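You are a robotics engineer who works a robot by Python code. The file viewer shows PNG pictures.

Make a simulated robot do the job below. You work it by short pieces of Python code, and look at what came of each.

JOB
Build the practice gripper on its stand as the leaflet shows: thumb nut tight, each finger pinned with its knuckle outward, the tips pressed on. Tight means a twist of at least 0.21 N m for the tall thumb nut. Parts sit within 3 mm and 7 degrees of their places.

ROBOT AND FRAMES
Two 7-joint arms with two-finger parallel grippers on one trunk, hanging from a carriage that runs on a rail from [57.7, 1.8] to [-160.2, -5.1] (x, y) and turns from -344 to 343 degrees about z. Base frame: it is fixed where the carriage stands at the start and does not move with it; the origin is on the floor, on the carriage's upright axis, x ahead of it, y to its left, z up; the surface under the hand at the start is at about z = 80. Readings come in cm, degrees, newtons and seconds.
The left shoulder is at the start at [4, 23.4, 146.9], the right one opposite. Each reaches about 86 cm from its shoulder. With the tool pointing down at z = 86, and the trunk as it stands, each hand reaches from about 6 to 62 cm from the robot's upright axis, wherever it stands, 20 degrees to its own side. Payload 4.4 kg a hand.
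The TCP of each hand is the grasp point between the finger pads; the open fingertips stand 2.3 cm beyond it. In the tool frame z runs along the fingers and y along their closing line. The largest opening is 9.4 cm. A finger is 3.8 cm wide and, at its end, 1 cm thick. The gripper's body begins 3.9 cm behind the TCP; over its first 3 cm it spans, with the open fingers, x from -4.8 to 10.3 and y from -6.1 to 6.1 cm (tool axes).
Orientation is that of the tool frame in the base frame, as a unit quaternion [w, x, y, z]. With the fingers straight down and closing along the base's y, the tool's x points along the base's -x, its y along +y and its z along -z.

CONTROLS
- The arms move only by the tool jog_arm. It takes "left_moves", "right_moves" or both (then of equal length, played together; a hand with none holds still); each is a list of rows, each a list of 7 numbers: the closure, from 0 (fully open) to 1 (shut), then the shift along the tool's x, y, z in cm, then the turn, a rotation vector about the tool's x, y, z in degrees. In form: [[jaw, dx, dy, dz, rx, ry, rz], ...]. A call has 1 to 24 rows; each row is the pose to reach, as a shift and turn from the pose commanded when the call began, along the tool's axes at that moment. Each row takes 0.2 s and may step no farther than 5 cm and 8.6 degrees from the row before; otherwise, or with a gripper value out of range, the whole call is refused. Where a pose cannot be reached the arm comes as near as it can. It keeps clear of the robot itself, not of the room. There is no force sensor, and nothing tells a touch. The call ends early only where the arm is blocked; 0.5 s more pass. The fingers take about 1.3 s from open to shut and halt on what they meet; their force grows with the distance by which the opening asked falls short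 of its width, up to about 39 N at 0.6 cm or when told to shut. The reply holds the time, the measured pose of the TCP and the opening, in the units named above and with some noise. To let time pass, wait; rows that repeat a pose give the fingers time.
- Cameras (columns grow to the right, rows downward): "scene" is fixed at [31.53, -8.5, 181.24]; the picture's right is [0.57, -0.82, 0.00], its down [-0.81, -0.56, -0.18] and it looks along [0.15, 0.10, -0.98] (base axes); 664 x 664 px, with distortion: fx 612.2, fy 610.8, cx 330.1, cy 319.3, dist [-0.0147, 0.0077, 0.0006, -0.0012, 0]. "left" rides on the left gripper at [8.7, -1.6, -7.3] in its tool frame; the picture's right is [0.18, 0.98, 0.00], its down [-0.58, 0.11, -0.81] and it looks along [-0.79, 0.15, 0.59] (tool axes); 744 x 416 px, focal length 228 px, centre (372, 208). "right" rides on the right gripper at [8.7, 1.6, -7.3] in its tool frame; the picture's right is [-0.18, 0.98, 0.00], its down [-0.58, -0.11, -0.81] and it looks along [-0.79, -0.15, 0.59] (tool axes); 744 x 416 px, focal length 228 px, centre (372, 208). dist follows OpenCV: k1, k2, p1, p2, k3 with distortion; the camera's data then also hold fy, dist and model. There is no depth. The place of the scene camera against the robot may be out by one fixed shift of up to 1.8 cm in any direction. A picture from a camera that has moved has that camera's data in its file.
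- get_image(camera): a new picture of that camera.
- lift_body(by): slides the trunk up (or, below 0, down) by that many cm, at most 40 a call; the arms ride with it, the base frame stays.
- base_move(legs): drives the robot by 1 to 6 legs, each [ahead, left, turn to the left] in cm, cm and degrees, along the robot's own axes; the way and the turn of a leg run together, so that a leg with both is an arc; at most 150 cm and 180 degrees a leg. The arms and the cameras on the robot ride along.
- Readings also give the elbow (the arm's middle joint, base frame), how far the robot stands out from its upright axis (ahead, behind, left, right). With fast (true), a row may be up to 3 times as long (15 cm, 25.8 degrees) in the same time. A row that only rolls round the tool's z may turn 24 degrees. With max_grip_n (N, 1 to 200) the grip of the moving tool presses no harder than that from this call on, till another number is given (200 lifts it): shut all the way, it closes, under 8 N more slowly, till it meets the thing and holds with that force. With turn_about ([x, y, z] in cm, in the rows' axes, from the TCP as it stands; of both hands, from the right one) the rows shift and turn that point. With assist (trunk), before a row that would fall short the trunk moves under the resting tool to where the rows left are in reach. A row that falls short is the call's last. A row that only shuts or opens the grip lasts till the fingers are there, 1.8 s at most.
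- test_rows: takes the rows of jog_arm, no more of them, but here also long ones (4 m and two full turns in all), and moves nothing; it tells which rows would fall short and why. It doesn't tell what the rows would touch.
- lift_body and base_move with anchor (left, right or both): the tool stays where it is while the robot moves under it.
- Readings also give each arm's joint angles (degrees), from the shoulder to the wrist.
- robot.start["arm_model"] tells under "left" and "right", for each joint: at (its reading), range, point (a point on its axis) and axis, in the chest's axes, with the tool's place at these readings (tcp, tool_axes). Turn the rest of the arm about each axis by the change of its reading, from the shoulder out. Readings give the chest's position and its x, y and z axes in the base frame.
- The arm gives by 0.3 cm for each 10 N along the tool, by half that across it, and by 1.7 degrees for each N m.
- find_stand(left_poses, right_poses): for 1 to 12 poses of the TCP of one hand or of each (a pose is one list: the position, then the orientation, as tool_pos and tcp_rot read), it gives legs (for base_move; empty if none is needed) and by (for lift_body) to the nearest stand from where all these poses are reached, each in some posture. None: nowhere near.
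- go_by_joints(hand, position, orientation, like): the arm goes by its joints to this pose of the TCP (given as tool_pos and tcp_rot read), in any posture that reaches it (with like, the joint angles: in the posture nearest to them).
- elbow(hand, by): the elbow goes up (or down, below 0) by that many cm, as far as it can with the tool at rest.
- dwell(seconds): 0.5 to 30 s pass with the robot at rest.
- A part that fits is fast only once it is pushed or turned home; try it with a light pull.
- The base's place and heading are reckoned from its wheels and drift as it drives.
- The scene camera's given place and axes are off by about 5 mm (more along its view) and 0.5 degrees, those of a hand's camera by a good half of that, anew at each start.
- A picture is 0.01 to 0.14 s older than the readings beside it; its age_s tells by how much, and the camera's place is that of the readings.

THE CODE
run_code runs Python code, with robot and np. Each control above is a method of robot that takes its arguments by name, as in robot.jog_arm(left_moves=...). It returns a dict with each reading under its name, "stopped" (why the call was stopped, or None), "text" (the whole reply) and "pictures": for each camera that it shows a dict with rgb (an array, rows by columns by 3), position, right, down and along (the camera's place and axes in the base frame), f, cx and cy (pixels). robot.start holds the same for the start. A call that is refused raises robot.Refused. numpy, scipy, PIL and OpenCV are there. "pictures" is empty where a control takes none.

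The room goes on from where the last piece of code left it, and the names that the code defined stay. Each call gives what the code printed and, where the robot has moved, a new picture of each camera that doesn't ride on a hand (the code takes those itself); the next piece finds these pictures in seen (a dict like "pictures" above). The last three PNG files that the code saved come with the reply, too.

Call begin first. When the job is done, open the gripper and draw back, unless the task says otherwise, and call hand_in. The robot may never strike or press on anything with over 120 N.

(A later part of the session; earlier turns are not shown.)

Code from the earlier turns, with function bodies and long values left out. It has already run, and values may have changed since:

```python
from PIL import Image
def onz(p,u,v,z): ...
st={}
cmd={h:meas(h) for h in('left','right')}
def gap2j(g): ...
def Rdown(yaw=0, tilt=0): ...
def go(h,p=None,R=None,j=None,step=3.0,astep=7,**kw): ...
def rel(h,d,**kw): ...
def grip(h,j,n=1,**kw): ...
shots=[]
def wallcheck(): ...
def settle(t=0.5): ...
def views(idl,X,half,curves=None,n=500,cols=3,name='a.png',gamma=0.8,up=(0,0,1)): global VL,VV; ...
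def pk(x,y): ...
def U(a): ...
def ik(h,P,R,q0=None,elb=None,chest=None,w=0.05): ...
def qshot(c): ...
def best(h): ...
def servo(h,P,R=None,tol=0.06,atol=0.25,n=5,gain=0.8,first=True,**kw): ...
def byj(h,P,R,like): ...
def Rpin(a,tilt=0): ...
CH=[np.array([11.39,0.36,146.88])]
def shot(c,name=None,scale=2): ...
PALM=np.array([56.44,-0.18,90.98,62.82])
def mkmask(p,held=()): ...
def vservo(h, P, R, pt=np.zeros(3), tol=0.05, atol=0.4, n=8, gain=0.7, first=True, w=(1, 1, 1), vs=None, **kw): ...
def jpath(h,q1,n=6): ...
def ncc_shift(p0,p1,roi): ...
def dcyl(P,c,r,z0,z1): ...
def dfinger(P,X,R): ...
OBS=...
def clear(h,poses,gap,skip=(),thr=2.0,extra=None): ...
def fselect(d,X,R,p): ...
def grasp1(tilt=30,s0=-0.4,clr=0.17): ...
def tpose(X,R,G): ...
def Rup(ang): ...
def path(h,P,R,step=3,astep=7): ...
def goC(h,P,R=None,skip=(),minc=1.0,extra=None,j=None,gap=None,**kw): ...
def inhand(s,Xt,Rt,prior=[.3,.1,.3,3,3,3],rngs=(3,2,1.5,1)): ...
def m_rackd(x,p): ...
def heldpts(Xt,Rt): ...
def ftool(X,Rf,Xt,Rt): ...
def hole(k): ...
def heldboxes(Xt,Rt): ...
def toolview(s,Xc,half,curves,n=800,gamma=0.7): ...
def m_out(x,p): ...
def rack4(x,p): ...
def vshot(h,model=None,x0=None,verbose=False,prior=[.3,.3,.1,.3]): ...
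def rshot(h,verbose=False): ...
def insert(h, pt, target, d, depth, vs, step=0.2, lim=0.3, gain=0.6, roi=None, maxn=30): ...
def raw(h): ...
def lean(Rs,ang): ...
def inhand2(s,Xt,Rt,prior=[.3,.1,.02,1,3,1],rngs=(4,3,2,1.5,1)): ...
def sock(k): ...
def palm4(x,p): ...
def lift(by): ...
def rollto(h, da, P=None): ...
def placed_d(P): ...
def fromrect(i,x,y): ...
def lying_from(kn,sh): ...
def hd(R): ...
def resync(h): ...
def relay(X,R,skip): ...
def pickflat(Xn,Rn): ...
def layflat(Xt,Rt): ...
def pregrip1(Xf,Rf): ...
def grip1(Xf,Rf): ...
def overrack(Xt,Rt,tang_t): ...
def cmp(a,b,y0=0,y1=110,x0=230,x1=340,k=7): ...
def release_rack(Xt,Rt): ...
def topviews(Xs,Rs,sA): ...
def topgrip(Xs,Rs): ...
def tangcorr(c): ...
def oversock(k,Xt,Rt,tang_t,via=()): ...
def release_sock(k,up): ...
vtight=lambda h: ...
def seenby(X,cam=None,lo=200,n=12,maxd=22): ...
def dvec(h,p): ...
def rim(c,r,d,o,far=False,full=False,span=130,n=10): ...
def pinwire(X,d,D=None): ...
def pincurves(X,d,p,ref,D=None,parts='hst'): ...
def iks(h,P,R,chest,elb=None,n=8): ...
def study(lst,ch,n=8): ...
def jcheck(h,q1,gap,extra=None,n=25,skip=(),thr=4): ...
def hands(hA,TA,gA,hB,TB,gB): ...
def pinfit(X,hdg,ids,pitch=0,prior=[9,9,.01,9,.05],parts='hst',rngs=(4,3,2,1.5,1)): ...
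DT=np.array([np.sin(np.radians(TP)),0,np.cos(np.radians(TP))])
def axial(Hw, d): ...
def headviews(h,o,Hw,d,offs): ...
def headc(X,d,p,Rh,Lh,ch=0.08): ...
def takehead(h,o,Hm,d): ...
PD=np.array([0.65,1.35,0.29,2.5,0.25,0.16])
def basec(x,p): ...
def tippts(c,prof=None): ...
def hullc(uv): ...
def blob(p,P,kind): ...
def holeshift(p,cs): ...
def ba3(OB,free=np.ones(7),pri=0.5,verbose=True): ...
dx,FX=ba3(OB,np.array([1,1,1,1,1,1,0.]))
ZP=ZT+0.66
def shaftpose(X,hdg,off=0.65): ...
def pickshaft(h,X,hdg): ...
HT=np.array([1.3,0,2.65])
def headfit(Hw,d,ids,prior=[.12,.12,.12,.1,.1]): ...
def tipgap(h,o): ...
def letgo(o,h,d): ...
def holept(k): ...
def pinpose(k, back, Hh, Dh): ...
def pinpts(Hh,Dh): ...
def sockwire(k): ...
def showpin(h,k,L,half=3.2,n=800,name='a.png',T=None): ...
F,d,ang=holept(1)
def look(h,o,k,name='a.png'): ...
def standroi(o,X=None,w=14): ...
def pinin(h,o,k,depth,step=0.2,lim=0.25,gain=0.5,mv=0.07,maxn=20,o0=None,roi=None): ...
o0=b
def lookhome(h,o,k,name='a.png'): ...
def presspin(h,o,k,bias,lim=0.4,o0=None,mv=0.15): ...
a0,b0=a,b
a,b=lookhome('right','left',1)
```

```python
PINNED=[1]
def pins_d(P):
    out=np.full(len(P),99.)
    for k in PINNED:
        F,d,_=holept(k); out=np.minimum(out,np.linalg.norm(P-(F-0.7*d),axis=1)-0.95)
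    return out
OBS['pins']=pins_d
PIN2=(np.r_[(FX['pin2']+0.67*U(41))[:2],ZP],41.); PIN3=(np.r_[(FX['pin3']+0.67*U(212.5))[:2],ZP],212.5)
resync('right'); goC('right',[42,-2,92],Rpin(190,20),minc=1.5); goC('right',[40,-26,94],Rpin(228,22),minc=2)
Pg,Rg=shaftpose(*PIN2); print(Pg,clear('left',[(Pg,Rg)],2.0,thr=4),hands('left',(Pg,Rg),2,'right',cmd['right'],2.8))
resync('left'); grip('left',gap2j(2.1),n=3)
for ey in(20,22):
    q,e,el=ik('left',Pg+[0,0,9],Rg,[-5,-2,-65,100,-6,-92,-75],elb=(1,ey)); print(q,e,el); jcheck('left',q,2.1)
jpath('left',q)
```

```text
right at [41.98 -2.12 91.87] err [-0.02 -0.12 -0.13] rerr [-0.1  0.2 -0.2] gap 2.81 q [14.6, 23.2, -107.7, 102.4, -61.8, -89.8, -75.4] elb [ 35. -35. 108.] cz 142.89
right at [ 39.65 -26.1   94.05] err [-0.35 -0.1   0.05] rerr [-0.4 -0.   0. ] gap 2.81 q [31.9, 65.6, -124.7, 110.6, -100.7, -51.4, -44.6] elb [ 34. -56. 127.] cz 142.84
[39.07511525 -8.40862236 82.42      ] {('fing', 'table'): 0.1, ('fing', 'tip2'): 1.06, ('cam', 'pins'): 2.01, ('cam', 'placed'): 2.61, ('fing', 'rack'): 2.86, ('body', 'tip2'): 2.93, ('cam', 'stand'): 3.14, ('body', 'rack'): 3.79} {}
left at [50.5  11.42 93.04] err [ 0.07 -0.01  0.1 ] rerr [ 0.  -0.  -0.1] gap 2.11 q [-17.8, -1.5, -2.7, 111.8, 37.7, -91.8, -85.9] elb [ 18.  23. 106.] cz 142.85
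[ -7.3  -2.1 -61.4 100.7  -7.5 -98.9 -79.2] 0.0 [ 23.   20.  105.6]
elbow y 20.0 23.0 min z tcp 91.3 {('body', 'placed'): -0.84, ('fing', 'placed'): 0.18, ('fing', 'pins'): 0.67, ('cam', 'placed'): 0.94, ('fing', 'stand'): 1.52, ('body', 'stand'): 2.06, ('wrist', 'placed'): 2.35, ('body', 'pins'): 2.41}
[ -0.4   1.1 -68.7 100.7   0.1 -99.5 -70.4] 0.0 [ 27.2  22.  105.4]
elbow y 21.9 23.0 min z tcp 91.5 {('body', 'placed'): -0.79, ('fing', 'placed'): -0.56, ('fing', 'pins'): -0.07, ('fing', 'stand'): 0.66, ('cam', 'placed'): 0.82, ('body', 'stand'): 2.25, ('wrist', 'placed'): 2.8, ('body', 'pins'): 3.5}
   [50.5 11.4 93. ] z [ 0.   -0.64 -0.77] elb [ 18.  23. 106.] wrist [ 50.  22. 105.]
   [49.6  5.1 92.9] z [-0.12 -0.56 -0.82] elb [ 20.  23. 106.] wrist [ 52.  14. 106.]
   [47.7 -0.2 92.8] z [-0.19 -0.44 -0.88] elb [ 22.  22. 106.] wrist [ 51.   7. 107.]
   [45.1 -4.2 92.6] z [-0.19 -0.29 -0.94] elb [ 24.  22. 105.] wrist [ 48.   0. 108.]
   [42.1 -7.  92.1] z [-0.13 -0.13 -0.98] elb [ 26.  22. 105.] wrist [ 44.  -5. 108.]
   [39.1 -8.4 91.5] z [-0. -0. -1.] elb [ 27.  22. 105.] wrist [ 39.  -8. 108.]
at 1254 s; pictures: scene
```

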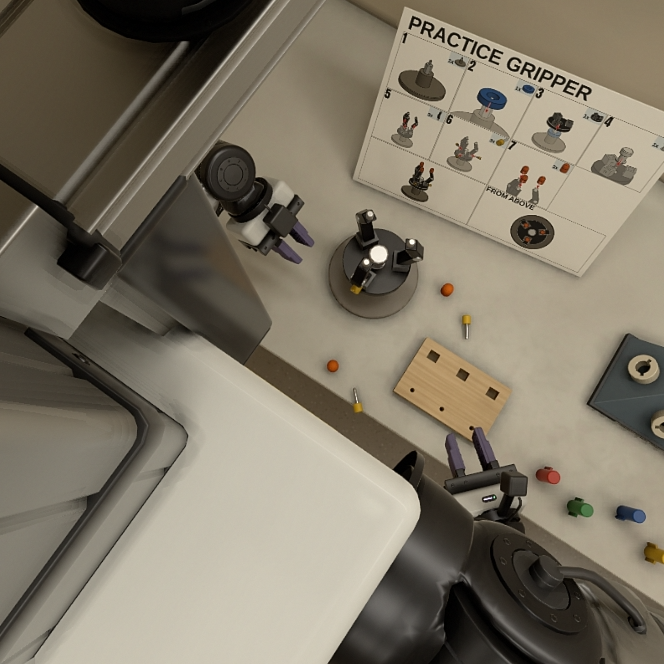

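```python
def plan(h,wps,gap,extra=None,q0=None):
    q=np.array(st[h+'_joint angles'] if q0 is None else q0,float); out=[]; keep=st[h+'_joint angles']
    for P,R,el,like in wps:
        q1,e,elb=ik(h,np.array(P,float),R,q if like is None else like,elb=el); st[h+'_joint angles']=list(q)
        print(np.round(P,1),q1,e,elb,end=' '); ps,c,els=jcheck(h,q1,gap,extra); out.append((np.array(P,float),R,q1,min(c.values(),default=9),e,ps)); q=q1
    st[h+'_joint angles']=keep; return out
def run(h,pl,minc=1.2):
    assert all(c>minc and e<0.05 for P,R,q,c,e,ps in pl)
    for P,R,q,c,e,ps in pl:
        byj(h,P,R,q)
        if h=='left': wallcheck()
    settle(); resync(h)
pl=plan('left',[([41,9,93],Rdown(-105,15),(1,23),None),([38.5,-2,92],Rdown(-112,0),(1,22),None),([38,-8.5,89],Rdown(-125,0),(1,22),None),(Pg+[0,0,4],Rg,(1,22),None)],2.1)
print(clear('left',[(Pg+[0,0,z],Rg) for z in np.arange(0,5,.5)],2.1,thr=3))
```

```text
[41  9 93] [-28.6  -0.  -20.2 122.7   5.5 -94.9 -86.8] 0.0 [ 10.9  23.  108.6] elbow y 23.0 23.0 min z tcp 92.3 {}
[38.5 -2.  92. ] [-18.5   0.3 -49.4 110.8 -13.9 -98.  -66.2] 0.0 [ 16.3  22.  106.7] elbow y 21.9 23.0 min z tcp 92.0 {('body', 'placed'): 3.66}
[38.  -8.5 89. ] [ -2.3   1.  -68.5  97.   -1.7 -95.2 -56.8] 0.0 [ 25.9  21.9 105.3] elbow y 21.9 21.9 min z tcp 89.0 {}
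[39.1 -8.4 86.4] [  0.    1.2 -69.2  91.8   0.5 -90.7 -69.9] 0.0 [ 27.4  22.  105.4] elbow y 21.9 22.0 min z tcp 86.4 {('cam', 'placed'): 1.66, ('fing', 'tip2'): 1.78, ('cam', 'pins'): 3.11, ('fing', 'rack'): 3.93, ('cam', 'stand'): 3.96}
{('fing', 'table'): 0.1, ('fing', 'tip2'): 1.04, ('cam', 'placed'): 1.64, ('cam', 'pins'): 2.01, ('fing', 'rack'): 2.81, ('body', 'tip2'): 2.93}
at 1254 s; pictures: none, as the robot has not moved
```

```python
run('left',pl[:3]); a=mkmask(qshot('left')); run('left',pl[3:]); b=mkmask(shot('left','left')); r=mkmask(qshot('right'))
xq=pinfit(*PIN2,[a['id'],b['id']],parts='ht',prior=[9,9,.02,1,.05])
views([a['id'],b['id'],r['id']],xq[:3],3,pinwire(xq[:3],dvec(xq[3],xq[4])),n=550,cols=3)
```

```text
left at [41.05  8.94 93.  ] err [ 0.05 -0.06 -0.  ] rerr [-0.1  0.  -0.1] gap 2.11 q [-28.3, 0.5, -20.7, 122.5, 5.9, -94.7, -86.1] elb [ 11.  23. 109.] cz 142.91
left at [38.51 -2.05 92.05] err [ 0.01 -0.05  0.05] rerr [ 0.2 -0.  -0.2] gap 2.11 q [-17.7, 0.9, -50.5, 110.6, -13.3, -98.3, -65.0] elb [ 17.  23. 106.] cz 142.85
left at [37.95 -8.49 88.94] err [-0.05  0.01 -0.06] rerr [0.1 0.1 0. ] gap 2.11 q [-2.6, 0.7, -68.1, 96.8, -2.1, -95.3, -57.1] elb [ 26.  22. 106.] cz 142.92
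left at [39.01 -8.47 86.35] err [-0.07 -0.07 -0.07] rerr [0.1 0.1 0. ] gap 2.11 q [0.8, 1.3, -70.2, 91.5, 1.2, -90.7, -68.9] elb [ 28.  22. 105.] cz 142.91
shot 654 left
fit [ 37.258 -10.038  80.631  42.378  -0.004] n 39 med 0.2
at 1260 s; pictures: scene, left.png, a.png
```

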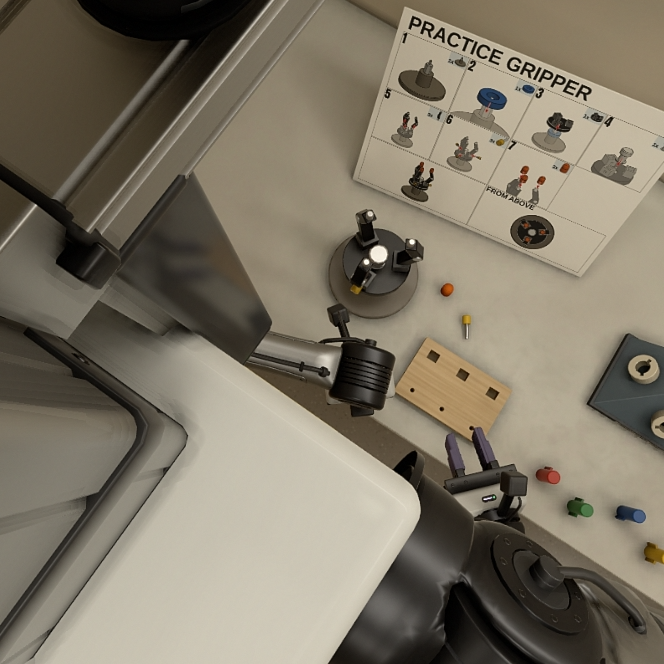

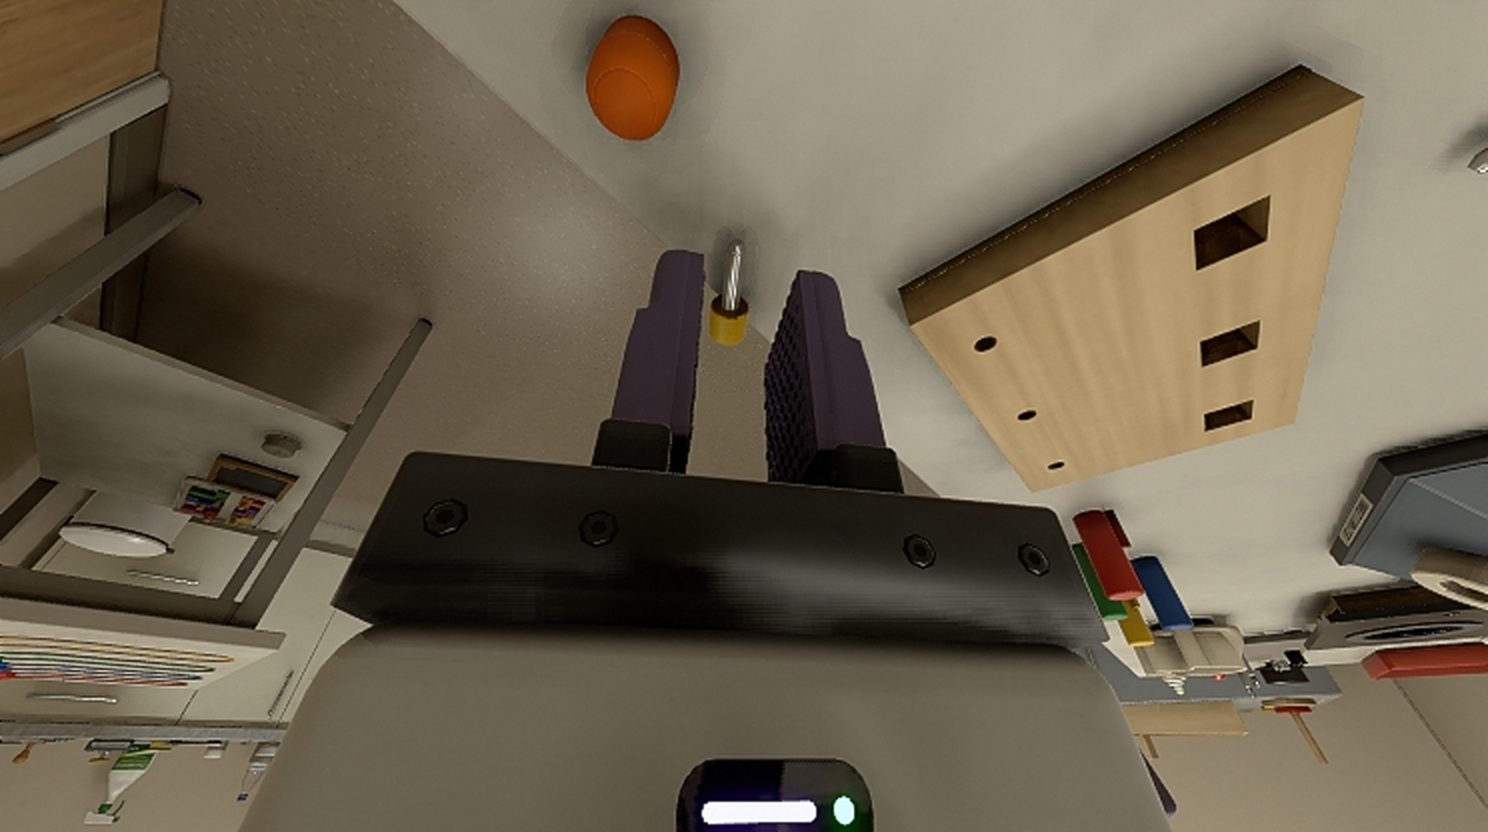

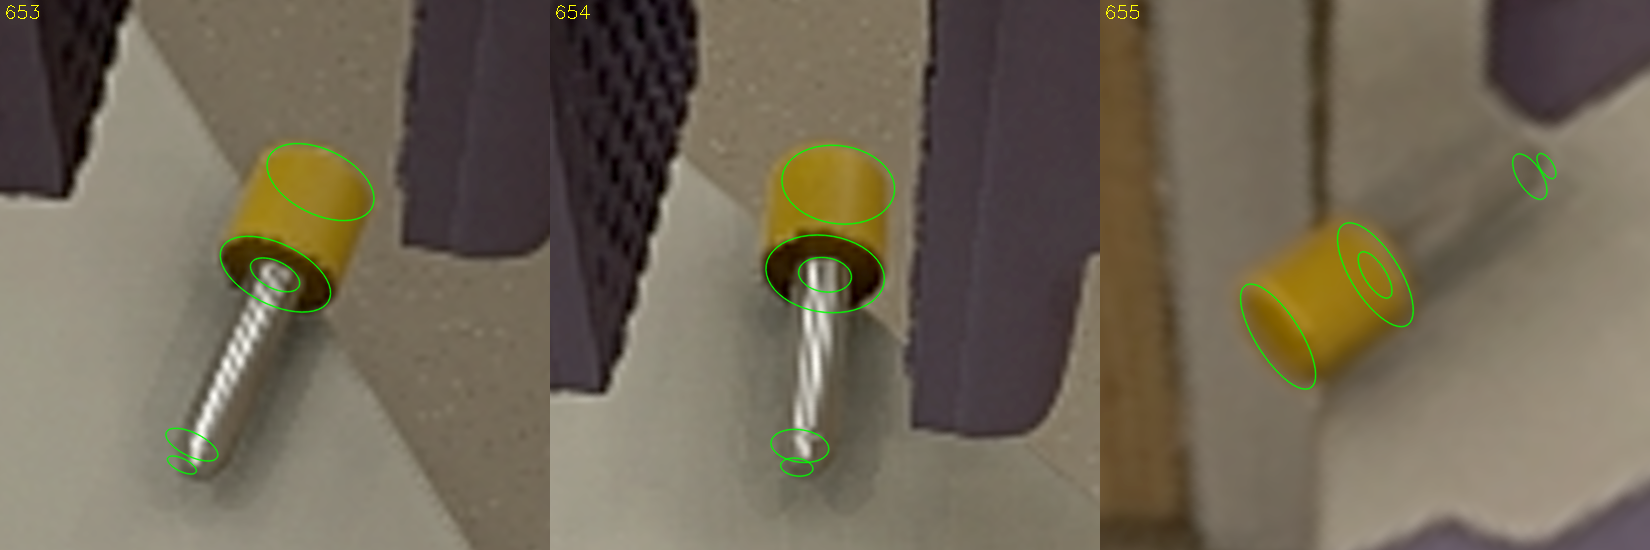

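```python
hs=[]
for f_,t_ in(((275,272),(200,466)),((823,272),(816,466))):
    A=onz(*pk(*f_),ZP); B=onz(*pk(*t_),ZP); hs.append(np.degrees(np.arctan2(*(B-A)[1::-1]))); print(A.round(2),B.round(2),hs[-1])
X=np.r_[xq[:2],ZP]; hdg=float(np.mean(hs)); Pg,Rg=shaftpose(X,hdg); c=clear('left',[(Pg+[0,0,z],Rg) for z in np.arange(0,5,.5)],2.1,thr=3); print(c)
assert 38<hdg<50 and c[('fing','tip2')]>0.5
H1=pickshaft('left',X,hdg)
```

```text
[ 37.24 -10.07  80.63] [38.94 -8.26 80.63] 46.74039026315451
[ 37.25 -10.08  80.63] [38.95 -8.23 80.63] 47.23547382828621
{('fing', 'table'): 0.1, ('fing', 'tip2'): 1.26, ('cam', 'placed'): 2.32, ('fing', 'rack'): 2.86, ('cam', 'pins'): 2.95, ('body', 'tip2'): 2.96}
left servo 1 at [38.98 -8.25 83.3 ] res [-0.05  0.01  0.02] [ 0.   0.1 -0.1] gap 2.11 q [-0.4, 0.6, -68.6, 85.8, -0.2, -85.0, -64.4] elb [ 27.  22. 105.]
left servo 1 at [38.99 -8.24 82.45] res [-0.06 -0.01 -0.01] [-0.   0.1 -0.1] gap 2.11 q [-0.3, 0.4, -68.6, 84.0, -0.2, -83.5, -64.4] elb [ 27.  22. 105.]
left at [38.99 -8.23 82.45] err [ 0.06 -0.04 -0.01] rerr [ 0.  -0.2 -0.1] gap 1.22 q [-0.3, 0.4, -68.6, 84.0, -0.2, -83.5, -64.4] elb [ 27.  22. 105.] cz 142.91
left at [38.99 -8.23 82.45] err [ 0.06 -0.04 -0.01] rerr [ 0.  -0.2 -0.1] gap 0.52 q [-0.3, 0.4, -68.6, 84.0, -0.2, -83.5, -64.4] elb [ 27.  22. 105.] cz 142.91
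left at [38.99 -8.23 82.45] err [ 0.06 -0.04 -0.01] rerr [ 0.  -0.2 -0.1] gap 0.49 q [-0.3, 0.4, -68.6, 84.0, -0.2, -83.5, -64.4] elb [ 27.  22. 105.] cz 142.91
head face in tool [-2.49  0.    1.82] gap 0.49
left at [39.01 -8.23 85.99] err [ 0.07 -0.04  0.02] rerr [ 0.  -0.3 -0. ] gap 0.49 q [-0.5, 1.2, -68.7, 91.2, -0.2, -89.9, -64.3] elb [ 27.  22. 106.] cz 142.91
shot 658 left
at 1273 s; pictures: scene, b.png
```

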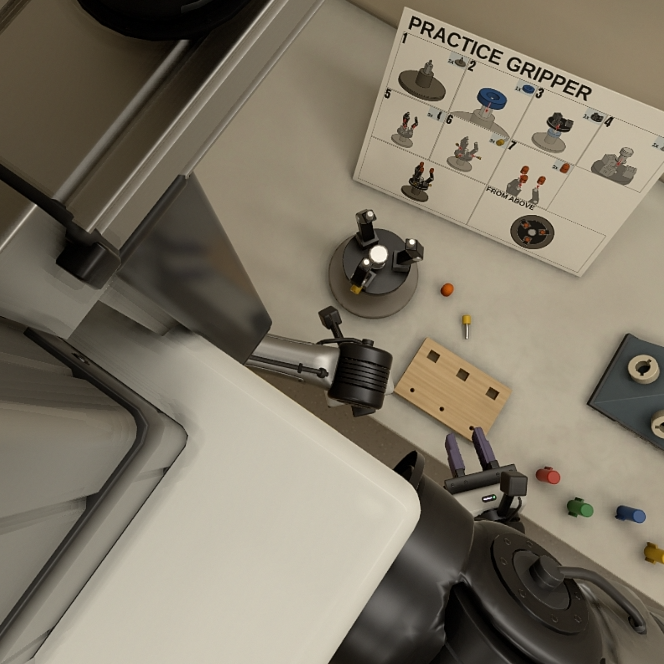

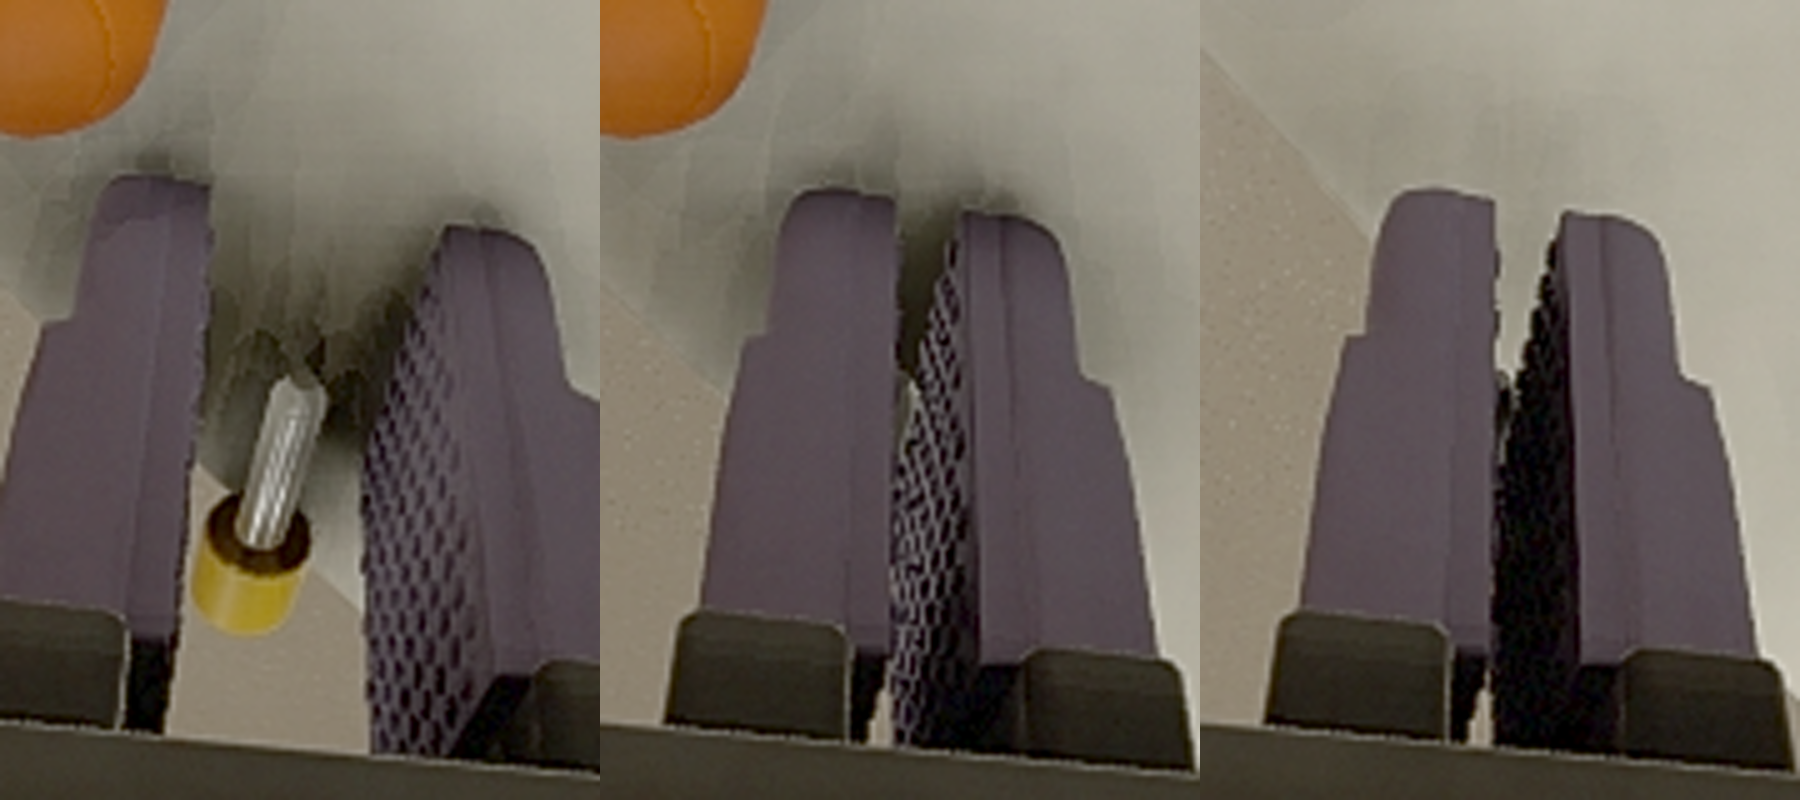

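```python
Hw=np.array([43.5,-9,87.7]); Rl=Rdown(-72); Pl=Hw-Rl@H1; d=Rl[:,0]; Pr,Rr=axial(Hw,d)
print(Pl.round(1),Pr.round(1),hands('left',(Pl,Rl),.5,'right',(Pr,Rr),2.6))
pl=plan('left',[([39.5,-8,89.5],Rdown(-115),(1,22),None),(Pl,Rl,(1,22),None)],0.5)
study([('R hand','right',Pr,Rr,None),('R pre','right',Pr-6*d,Rr,None),('R ins2','right',*pinpose(2,1.2,HT,DT),None)],CH[0],8)
pr=plan('right',[([44,-24,97],Rpin(255,25),None,[15,45,-85,105,-70,0,-90]),(Pr-6*d,Rr,None,[15,35,-70,90,-55,45,-120])],2.8)
print([min(min(hands('left',(Pl,Rl),.5,'right',T,2.8).values(),default=9) for T in p[5][::4]) for p in pr])
```

```text
[42.7 -6.6 89.5] [ 44.4 -11.8  87.4] {('fing', 'fing'): 0.75, ('body', 'cam'): 3.53, ('body', 'body'): 3.58, ('wrist', 'cam'): 3.62, ('body', 'fing'): 3.9, ('fing', 'body'): 5.78}
[39.5 -8.  89.5] [ -1.7   1.1 -66.6  97.7  -1.1 -96.  -48.7] 0.0 [ 26.4  22.  105.4] elbow y 22.0 22.0 min z tcp 86.0 {('fing', 'tip2'): 1.74, ('cam', 'placed'): 2.32, ('cam', 'pins'): 3.55, ('fing', 'table'): 3.63}
[42.7 -6.6 89.5] [ -1.5   0.8 -61.1  97.5  -0.9 -96.  -11.2] 0.0 [ 26.8  21.9 105.4] elbow y 21.9 22.0 min z tcp 89.5 {('body', 'placed'): 2.7}
   R hand 53.9 [  -1.   36.  -48.   87.  -72.   61. -113.] [ 28. -43. 111.]
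   R hand 52.6 [  1.  38. -52.  87. 111. -58.  65.] [ 29. -44. 112.]
   R hand 13.9 [  44.   40. -122.   87.    0.   35. -158.] [ 47. -44. 120.]
   R pre 48.0 [  10.   45.  -63.   83.  -54.   58. -124.] [ 32. -47. 115.]
   R pre 31.0 [-10.  26. -19.  83.  94. -84.  66.] [ 23. -38. 109.]
   R ins2 45.7 [  41.   28.  -88.   58.  -40.   69. -125.] [ 49. -37. 117.]
   R ins2 35.7 [ 35.  27. -74.  58. 128. -74.  59.] [ 47. -37. 115.]
   R ins2 2.0 [  64.   17. -144.   58. -162.  -64.   26.] [ 58. -32. 125.]
[ 44 -24  97] [ -19.1   64.8  -41.4  112.6  -38.1   24.8 -123.4] 0.0 [ 22.9 -55.7 125.3] elbow y -55.7 -55.4 min z tcp 89.9 {}
[ 46.3 -17.5  87.4] [  12.6   46.2  -68.1   83.6  -50.4   55.3 -125.6] 0.0 [ 33.7 -47.7 115.8] elbow y -55.7 -47.7 min z tcp 87.4 {('body', 'rack'): 2.27, ('fing', 'rack'): 2.94}
[9, 5.59]
at 1273 s; pictures: none, as the robot has not moved
```

```python
def handover(h,o,H1):
    TL=best(o); d=TL[1][:,0]; Hw=TL[0]+TL[1]@H1; resync(h)
    ids=headviews(h,o,Hw,d,[(5,2.5,0),(2.0,0,0)]); Hm=headfit(Hw,d,ids)
    los=Hw-shots[ids[-1]]['position']; los/=np.linalg.norm(los); e=Hm-Hw; e-=los*(e@los); print('across the line of sight',e.round(2)); assert np.linalg.norm(e)<0.3
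    Hm=Hw+0.7*e; a,b=takehead(h,o,Hm,d); g=tipgap(h,o); print('tip gap',g)
    assert g>0.35 and 1.15<st[h+'_finger_gap']<1.4
    Tb=b['T']; Hh=Tb[1].T@(Hm-Tb[0]); Hh[1]=0; Dh=Tb[1].T@d; Dh[1]=0; Dh/=np.linalg.norm(Dh); print(Hh.round(2),Dh.round(3)); return Hh,Dh,d
run('left',pl); grip('right',gap2j(2.6),n=2); run('right',pr)
Hh,Dh,d=handover('right','left',H1)
```

```text
left at [39.5  -8.08 89.45] err [-0.   -0.08 -0.05] rerr [ 0.2  0.2 -0.2] gap 0.49 q [-1.6, 0.8, -66.6, 97.4, -1.1, -96.3, -48.8] elb [ 27.  22. 105.] cz 142.91
left at [42.69 -6.68 89.49] err [-0.03 -0.05 -0.03] rerr [ 0.1  0.1 -0.3] gap 0.49 q [-1.9, 0.5, -60.5, 97.4, -1.4, -95.9, -12.0] elb [ 27.  22. 105.] cz 142.92
right at [ 39.72 -26.1   94.04] err [-0.28 -0.1   0.04] rerr [-0.4 -0.1 -0.1] gap 2.61 q [31.8, 65.4, -124.6, 110.4, -100.5, -51.6, -44.8] elb [ 34. -55. 127.] cz 142.92
right at [ 44.03 -23.97  97.06] err [0.03 0.03 0.06] rerr [ 0.1  0.1 -0.3] gap 2.61 q [-20.5, 64.4, -39.6, 112.8, -39.4, 25.1, -122.1] elb [ 23. -56. 125.] cz 142.85
right at [ 46.22 -17.46  87.35] err [-0.04  0.04 -0.03] rerr [-0.  -0.1 -0.1] gap 2.61 q [11.4, 45.9, -66.2, 83.6, -51.7, 55.9, -125.1] elb [ 33. -48. 116.] cz 142.88
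right at [ 45.87 -16.58  89.88] err [-0.02  0.02  0.  ] rerr [0.2 0.1 0. ] gap 2.61 q [11.3, 48.3, -66.4, 90.1, -52.6, 53.2, -121.1] elb [ 33. -49. 117.] cz 142.88
right at [ 44.94 -13.69  87.44] err [-0.04  0.05  0.06] rerr [0.2 0.1 0.1] gap 2.61 q [10.7, 43.5, -67.6, 86.4, -54.5, 51.6, -121.8] elb [ 33. -46. 114.] cz 142.88
fit [ 43.575  -9.174  87.935 107.691   0.03 ] n 73 med 0.28
shift [ 0.1  -0.13  0.24] along -0.16 angles [ 0. -0.]
across the line of sight [0.01 0.04 0.03]
right servo 1 at [ 44.74 -12.73  87.42] res [-0.06 -0.03 -0.02] [-0.2 -0.  -0.1] gap 2.61 q [10.7, 42.8, -68.0, 86.9, -55.3, 50.5, -120.9] elb [ 33. -46. 114.]
right servo 3 at [ 44.24 -11.91  87.46] res [ 0.13  0.1  -0.06] [-0.2  0.2 -0.1] gap 2.61 q [10.4, 42.4, -68.4, 87.8, -56.2, 49.3, -120.3] elb [ 33. -46. 114.]
right at [ 44.41 -11.88  87.48] err [0.13 0.08 0.05] rerr [0.2 0.2 0.1] gap 1.3 q [10.4, 42.4, -68.3, 87.8, -56.1, 49.1, -120.3] elb [ 33. -46. 114.] cz 142.88
right at [ 44.34 -11.84  87.49] err [0.06 0.13 0.06] rerr [0.3 0.2 0.1] gap 1.28 q [10.3, 42.4, -68.3, 87.9, -56.1, 49.0, -120.3] elb [ 33. -46. 114.] cz 142.88
gaps 0.49 1.28
upper corner in the other hand frame [-2.51  0.1   0.88]
tip gap 0.7057002024465631
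[1.19 0.   2.72] [0.339 0.    0.941]
at 1295 s; pictures: scene, b.png, a.png
```

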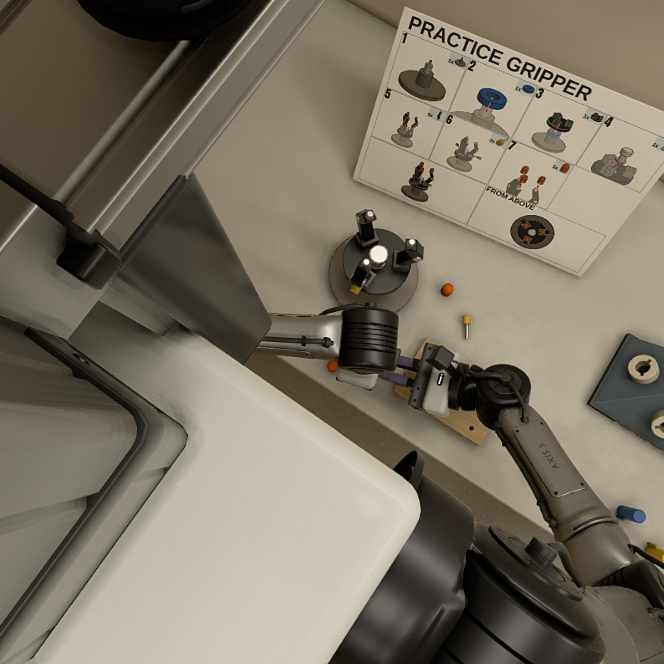

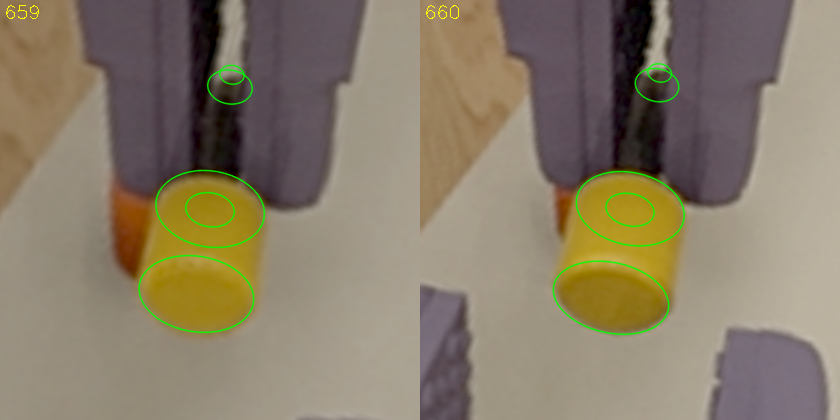

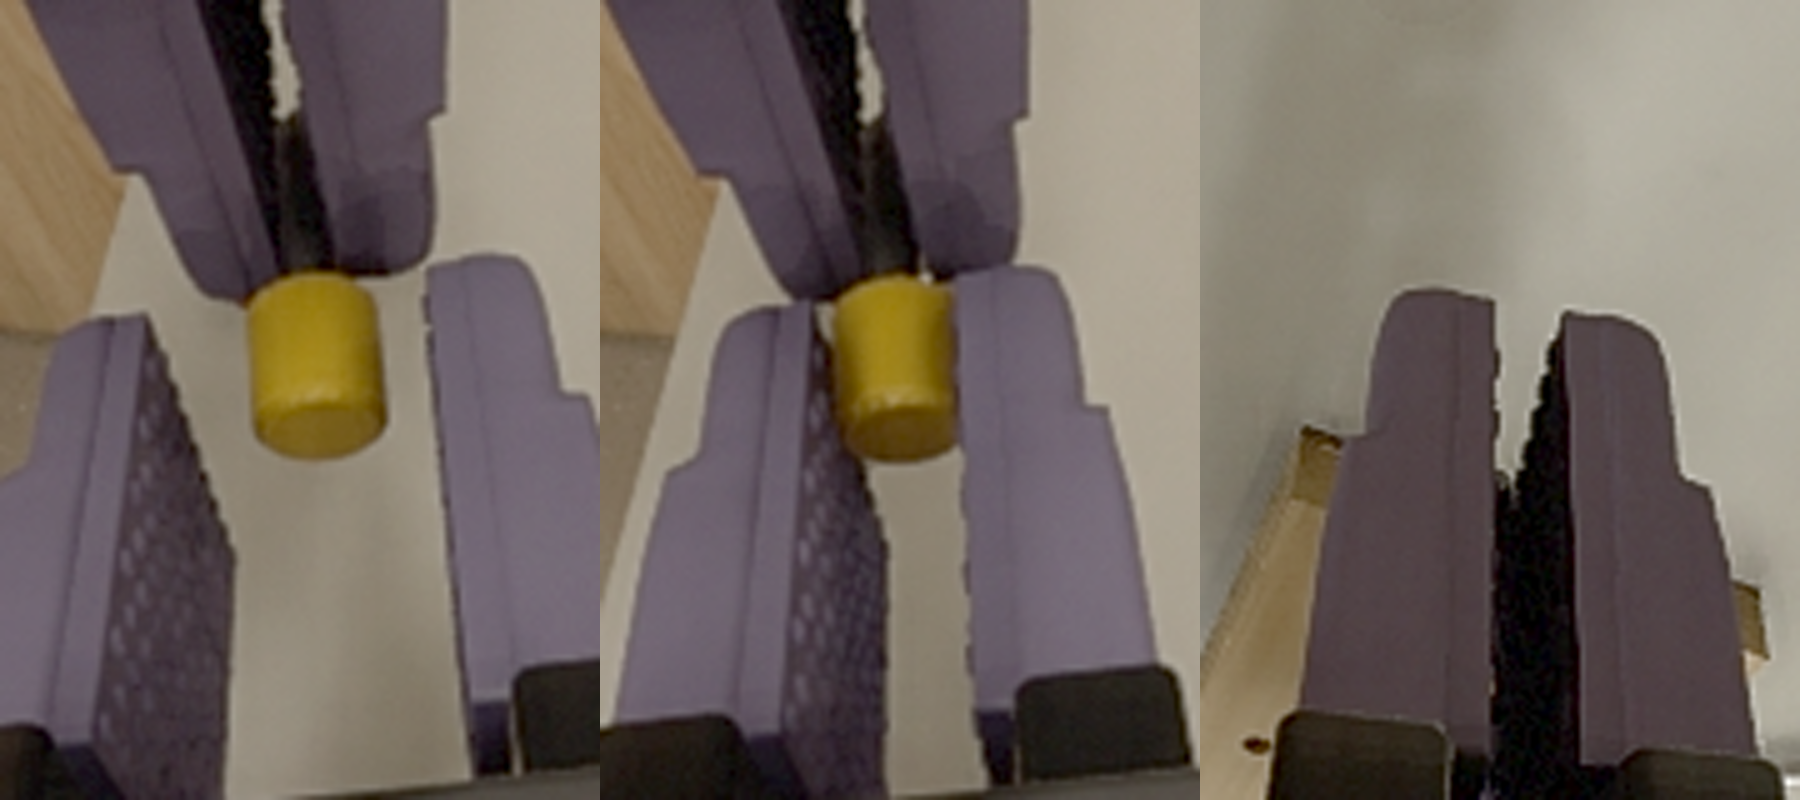

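```python
r,l,l0,r0=letgo('left','right',d); Hh=Hh-Dh*0.12; ptip=Hh+Dh*PD[3]
F,d,ang=holept(2); Pi,Ri=pinpose(2,1.2,Hh,Dh); Pe,Re=pinpose(2,-2.5,Hh,Dh); print(Pi.round(2),clear('right',[(Pi,Ri),(Pe,Re)],1.3,thr=3))
resync('right'); goC('right',cmd['right'][0]+[3,-3,3],extra=pinpts(Hh,Dh),minc=2); goC('right',Pi-3*d,Ri,extra=pinpts(Hh,Dh),minc=2); resync('right')
Po,Ro=np.array([47,-10.5,93.5]),Rdown(25,38); print((Po+Ro@[8.7,-1.6,-7.3]).round(1),hands('left',(Po,Ro),9.4,'right',(Pe,Re),2.8),clear('left',[(Po,Ro)],9.4,thr=4))
resync('left'); pl=plan('left',[([42,-9.5,92],Rdown(-25,10),(1,20),None),(Po,Ro,(1,19),None)],3.0)
```

```text
left at [42.71 -6.66 89.49] err [-0.    0.01  0.01] rerr [-0.1  0.1  0.3] gap 1.0 q [-2.0, 0.4, -60.3, 97.4, -1.3, -96.0, -11.9] elb [ 26.  22. 105.] cz 142.88
gaps 0.96 1.28 1.28
left at [42.71 -6.66 89.49] err [-0.    0.01  0.01] rerr [-0.1  0.1  0.3] gap 2.96 q [-2.0, 0.4, -60.3, 97.4, -1.3, -96.0, -11.9] elb [ 26.  22. 105.] cz 142.88
right at [ 44.27 -11.95  87.5 ] err [-0.01  0.01  0.07] rerr [0.2 0.2 0.2] gap 1.22 q [10.3, 42.5, -68.3, 87.9, -56.1, 49.1, -120.4] elb [ 33. -46. 114.] cz 142.88
right at [ 45.51 -15.71  87.45] err [ 0.04  0.05 -0.06] rerr [ 0.  0. -0.] gap 1.22 q [10.2, 44.9, -65.9, 85.4, -53.3, 53.8, -123.6] elb [ 33. -47. 115.] cz 142.88
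[ 62.03 -10.07  89.85] {('fing', 'stand'): -0.05, ('fing', 'placed'): 0.24}
right at [ 48.49 -18.55  90.25] err [-0.02  0.22 -0.13] rerr [ 0. -0.  0.] gap 1.22 q [12.9, 48.5, -64.2, 87.1, -51.6, 57.4, -121.5] elb [ 34. -49. 117.] cz 142.88
right at [ 63.66 -12.58  90.06] err [0.16 0.1  0.21] rerr [-0.4 -0.1 -0.2] gap 1.22 q [34.6, 26.8, -69.0, 54.5, -54.6, 78.6, -121.0] elb [ 47. -37. 115.] cz 142.79
[ 37.4 -16.7  93.9] {('fing', 'body'): 5.97} {('fing', 'placed'): 3.13}
[42.  -9.5 92. ] [ -7.2  -2.3 -61.  101.2 -13.1 -91.3  33.8] 0.0 [ 23.2  20.  105.6] elbow y 19.9 21.7 min z tcp 89.5 {('body', 'placed'): 2.6}
[ 47.  -10.5  93.5] [  13.8   -4.9  -86.    88.5  -23.2 -106.6  104.9] 0.01 [ 35.4  17.9 106.9] elbow y 17.9 19.9 min z tcp 92.0 {}
at 1304 s; pictures: scene
```

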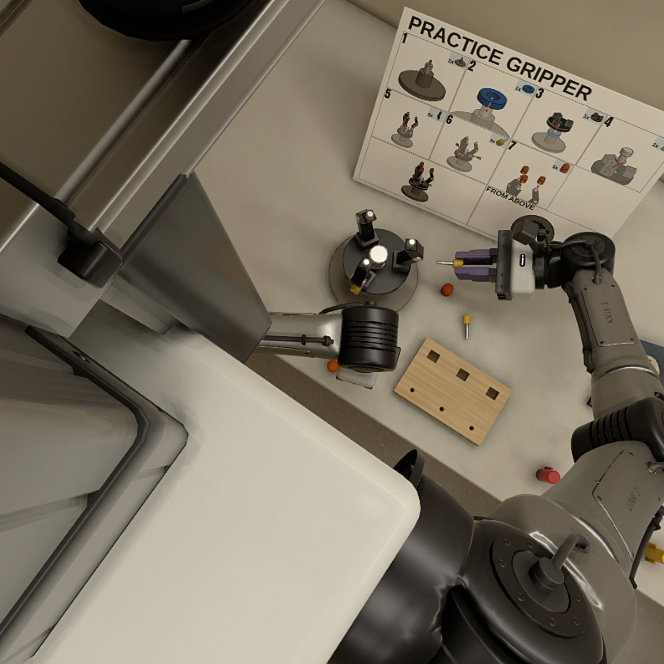

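```python
Po,Ro=np.array([47.5,-11.5,93.]),Rdown(14,33); print((Po+Ro@[8.7,-1.6,-7.3]).round(1),hands('left',(Po,Ro),9.4,'right',(Pe,Re),2.8),clear('left',[(Po,Ro)],9.4,thr=4))
pl=plan('left',[([42,-9.5,92],Rdown(-25,10),(1,20),None),(Po,Ro,(1,18.5),None)],3.0); assert abs(pl[1][2][5])<104
run('left',pl); grip('left',0.0,n=4); resync('right')
servo('right',Pi,Ri,tol=0.08,step=1,n=3); Ft=F.copy(); a,b=look('right','left',2); shot('left','left')
```

```text
[ 36.9 -15.8  94.4] {} {('fing', 'placed'): 3.83}
[42.  -9.5 92. ] [ -7.2  -2.3 -61.  101.2 -13.1 -91.3  33.8] 0.0 [ 23.2  20.  105.6] elbow y 19.9 21.7 min z tcp 89.5 {('body', 'placed'): 2.6}
[ 47.5 -11.5  93. ] [  7.4  -4.4 -77.5  90.4 -26.9 -96.4  88.2] 0.0 [ 31.8  18.3 106.1] elbow y 18.3 19.9 min z tcp 92.0 {}
left at [42.01 -9.42 92.06] err [0.01 0.08 0.06] rerr [ 0.1 -0.1  0.2] gap 2.96 q [-8.5, -3.1, -59.4, 101.1, -14.5, -90.7, 32.2] elb [ 22.  20. 106.] cz 142.96
left at [ 47.59 -11.56  92.95] err [ 0.09 -0.06 -0.05] rerr [ 0.  -0.4 -0.2] gap 2.96 q [5.4, -4.9, -75.3, 90.3, -29.4, -95.1, 86.1] elb [ 30.  18. 106.] cz 142.94
left at [ 47.56 -11.58  92.98] err [0.02 0.02 0.01] rerr [ 0.  0. -0.] gap 9.4 q [5.4, -5.0, -75.1, 90.2, -29.2, -94.9, 86.0] elb [ 31.  18. 106.] cz 142.94
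right servo 3 at [ 62.06 -10.07  89.84] res [-0.04  0.    0.01] [0.2 0.1 0.1] gap 1.22 q [33.0, 26.4, -69.5, 58.7, -55.7, 74.9, -118.7] elb [ 46. -37. 114.]
tip depth -1.22 side [ 0.03  0.02 -0.04] cmd-meas [0.18 0.02 0.1 ] ids 668 669
shot 670 left
at 1315 s; pictures: scene, a.png, left.png
```

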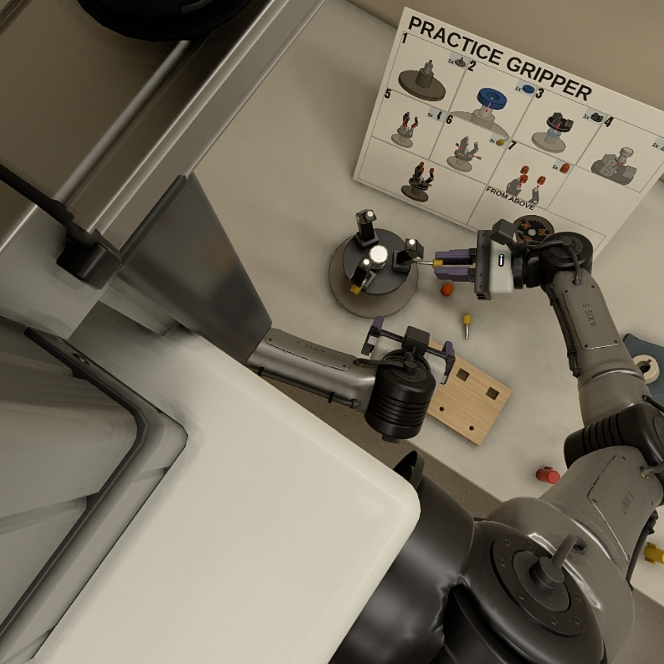

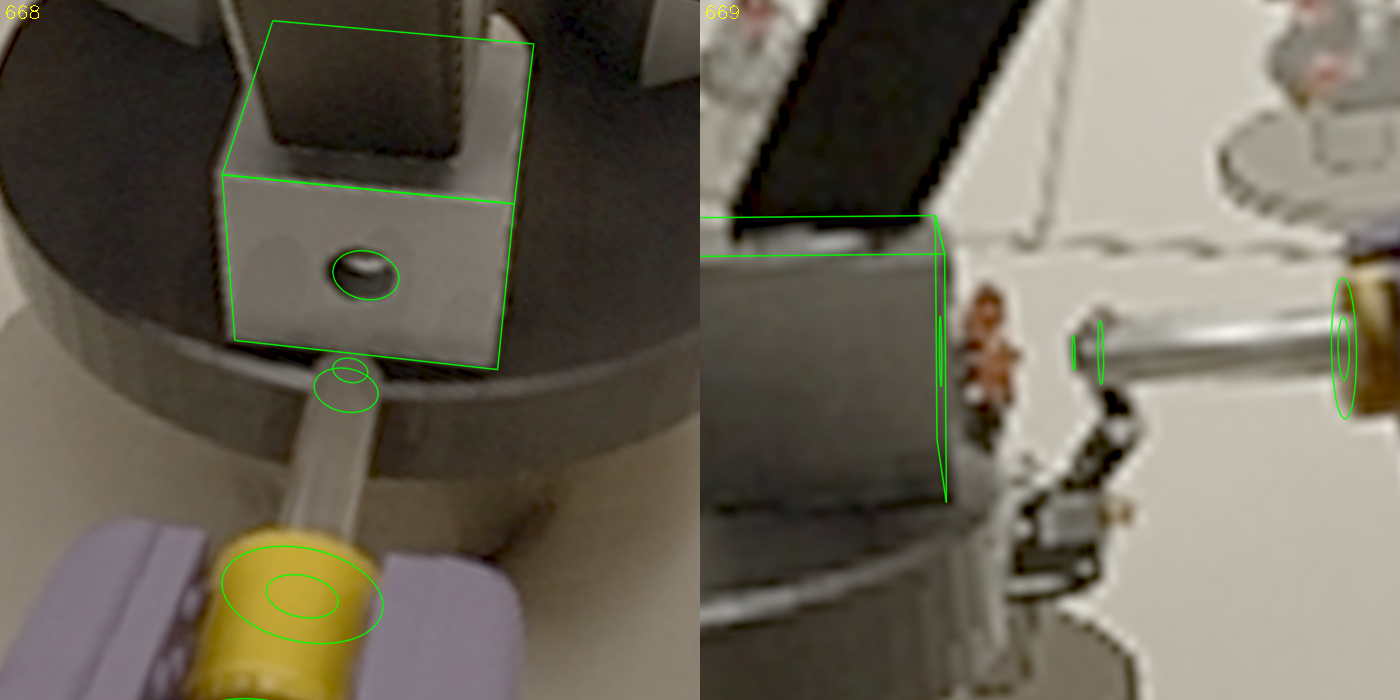

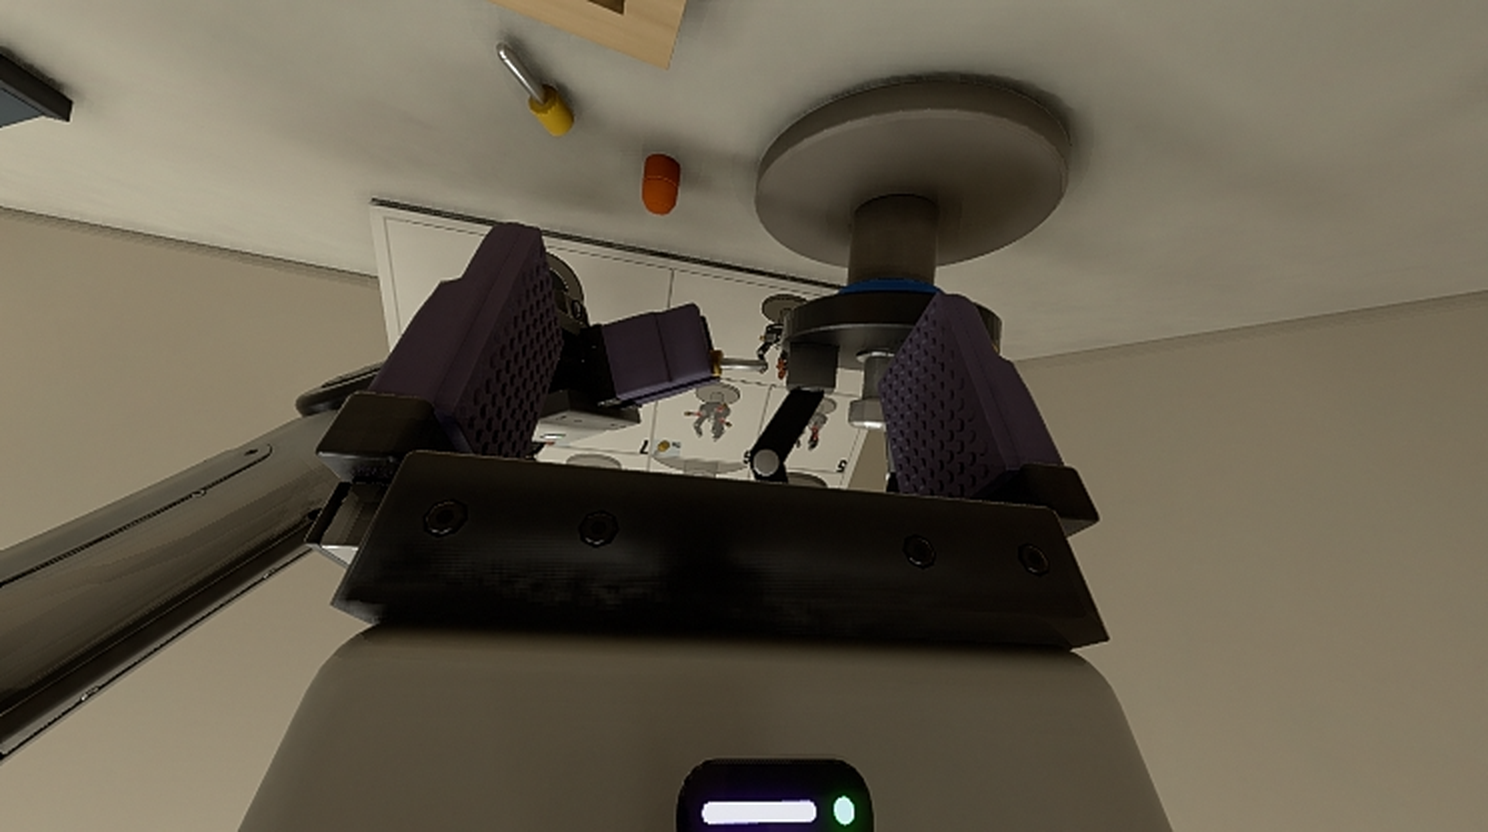

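```python
Ft=F+[0,0,-0.07]
s=vservo('right',Ft-0.25*d,Ri,ptip,vs=raw,tol=0.06,gain=0.6,step=0.5); o0=qshot('left'); roi2=standroi(o0,np.r_[(F+d*1.6)[:2],91.2],12)
ok=pinin('right','left',2,1.9,o0=o0,roi=roi2)
if ok: ok=pinin('right','left',2,2.8,step=0.15,lim=0.22,gain=0.2,o0=o0,mv=0.06,roi=roi2)
a,b=look('right','left',2)
```

```text
right vservo 8 shot 679 res [ 0.14  0.09 -0.04] [-0.2 -0.2  0. ] corr [0. 0. 0. 0.] q [32.3, 26.3, -69.5, 59.9, -55.8, 74.1, -118.2] elb [ 46. -37. 114.]
682 depth -0.09 side [0.01 0.01 0.05] lag 0.04 stand [ 0. -0.] 1.0 slip [ 0.02 -0.01]
684 depth 0.22 side [-0.05 -0.03  0.02] lag -0.07 stand [ 0. -0.] 1.0 slip [0.06 0.03]
686 depth 0.28 side [0.08 0.04 0.05] lag 0.07 stand [0.01 0.01] 0.99 slip [0.05 0.03]
688 depth 0.61 side [0.01 0.   0.01] lag -0.06 stand [0.01 0.  ] 0.99 slip [0.09 0.08]
690 depth 0.68 side [0. 0. 0.] lag 0.07 stand [0.03 0.01] 0.97 slip [0.09 0.09]
692 depth 1.01 side [0.   0.   0.03] lag -0.06 stand [ 0. -0.] 0.99 slip [0.11 0.15]
694 depth 1.16 side [-0.   -0.    0.01] lag -0.0 stand [0.04 0.01] 0.97 slip [0.08 0.17]
696 depth 1.27 side [0.06 0.03 0.03] lag 0.08 stand [0.04 0.01] 0.97 slip [0.15 0.11]
698 depth 1.42 side [0.01 0.01 0.01] lag 0.13 stand [0.05 0.01] 0.96 slip [0.19 0.16]
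700 depth 1.64 side [0.02 0.01 0.01] lag 0.11 stand [0.05 0.02] 0.95 slip [0.21 0.19]
702 depth 1.83 side [-0.07 -0.04  0.  ] lag 0.12 stand [0.04 0.02] 0.95 slip [0.2  0.24]
704 depth 1.93 side [-0.09 -0.05 -0.  ] lag 0.09 stand [ 0.07 -0.01] 0.95 slip [0.21 0.26]
contact
tip depth 1.93 side [-0.09 -0.05 -0.  ] cmd-meas [0.27 0.09 0.05] ids 706 707
at 1336 s; pictures: scene, a.png
```

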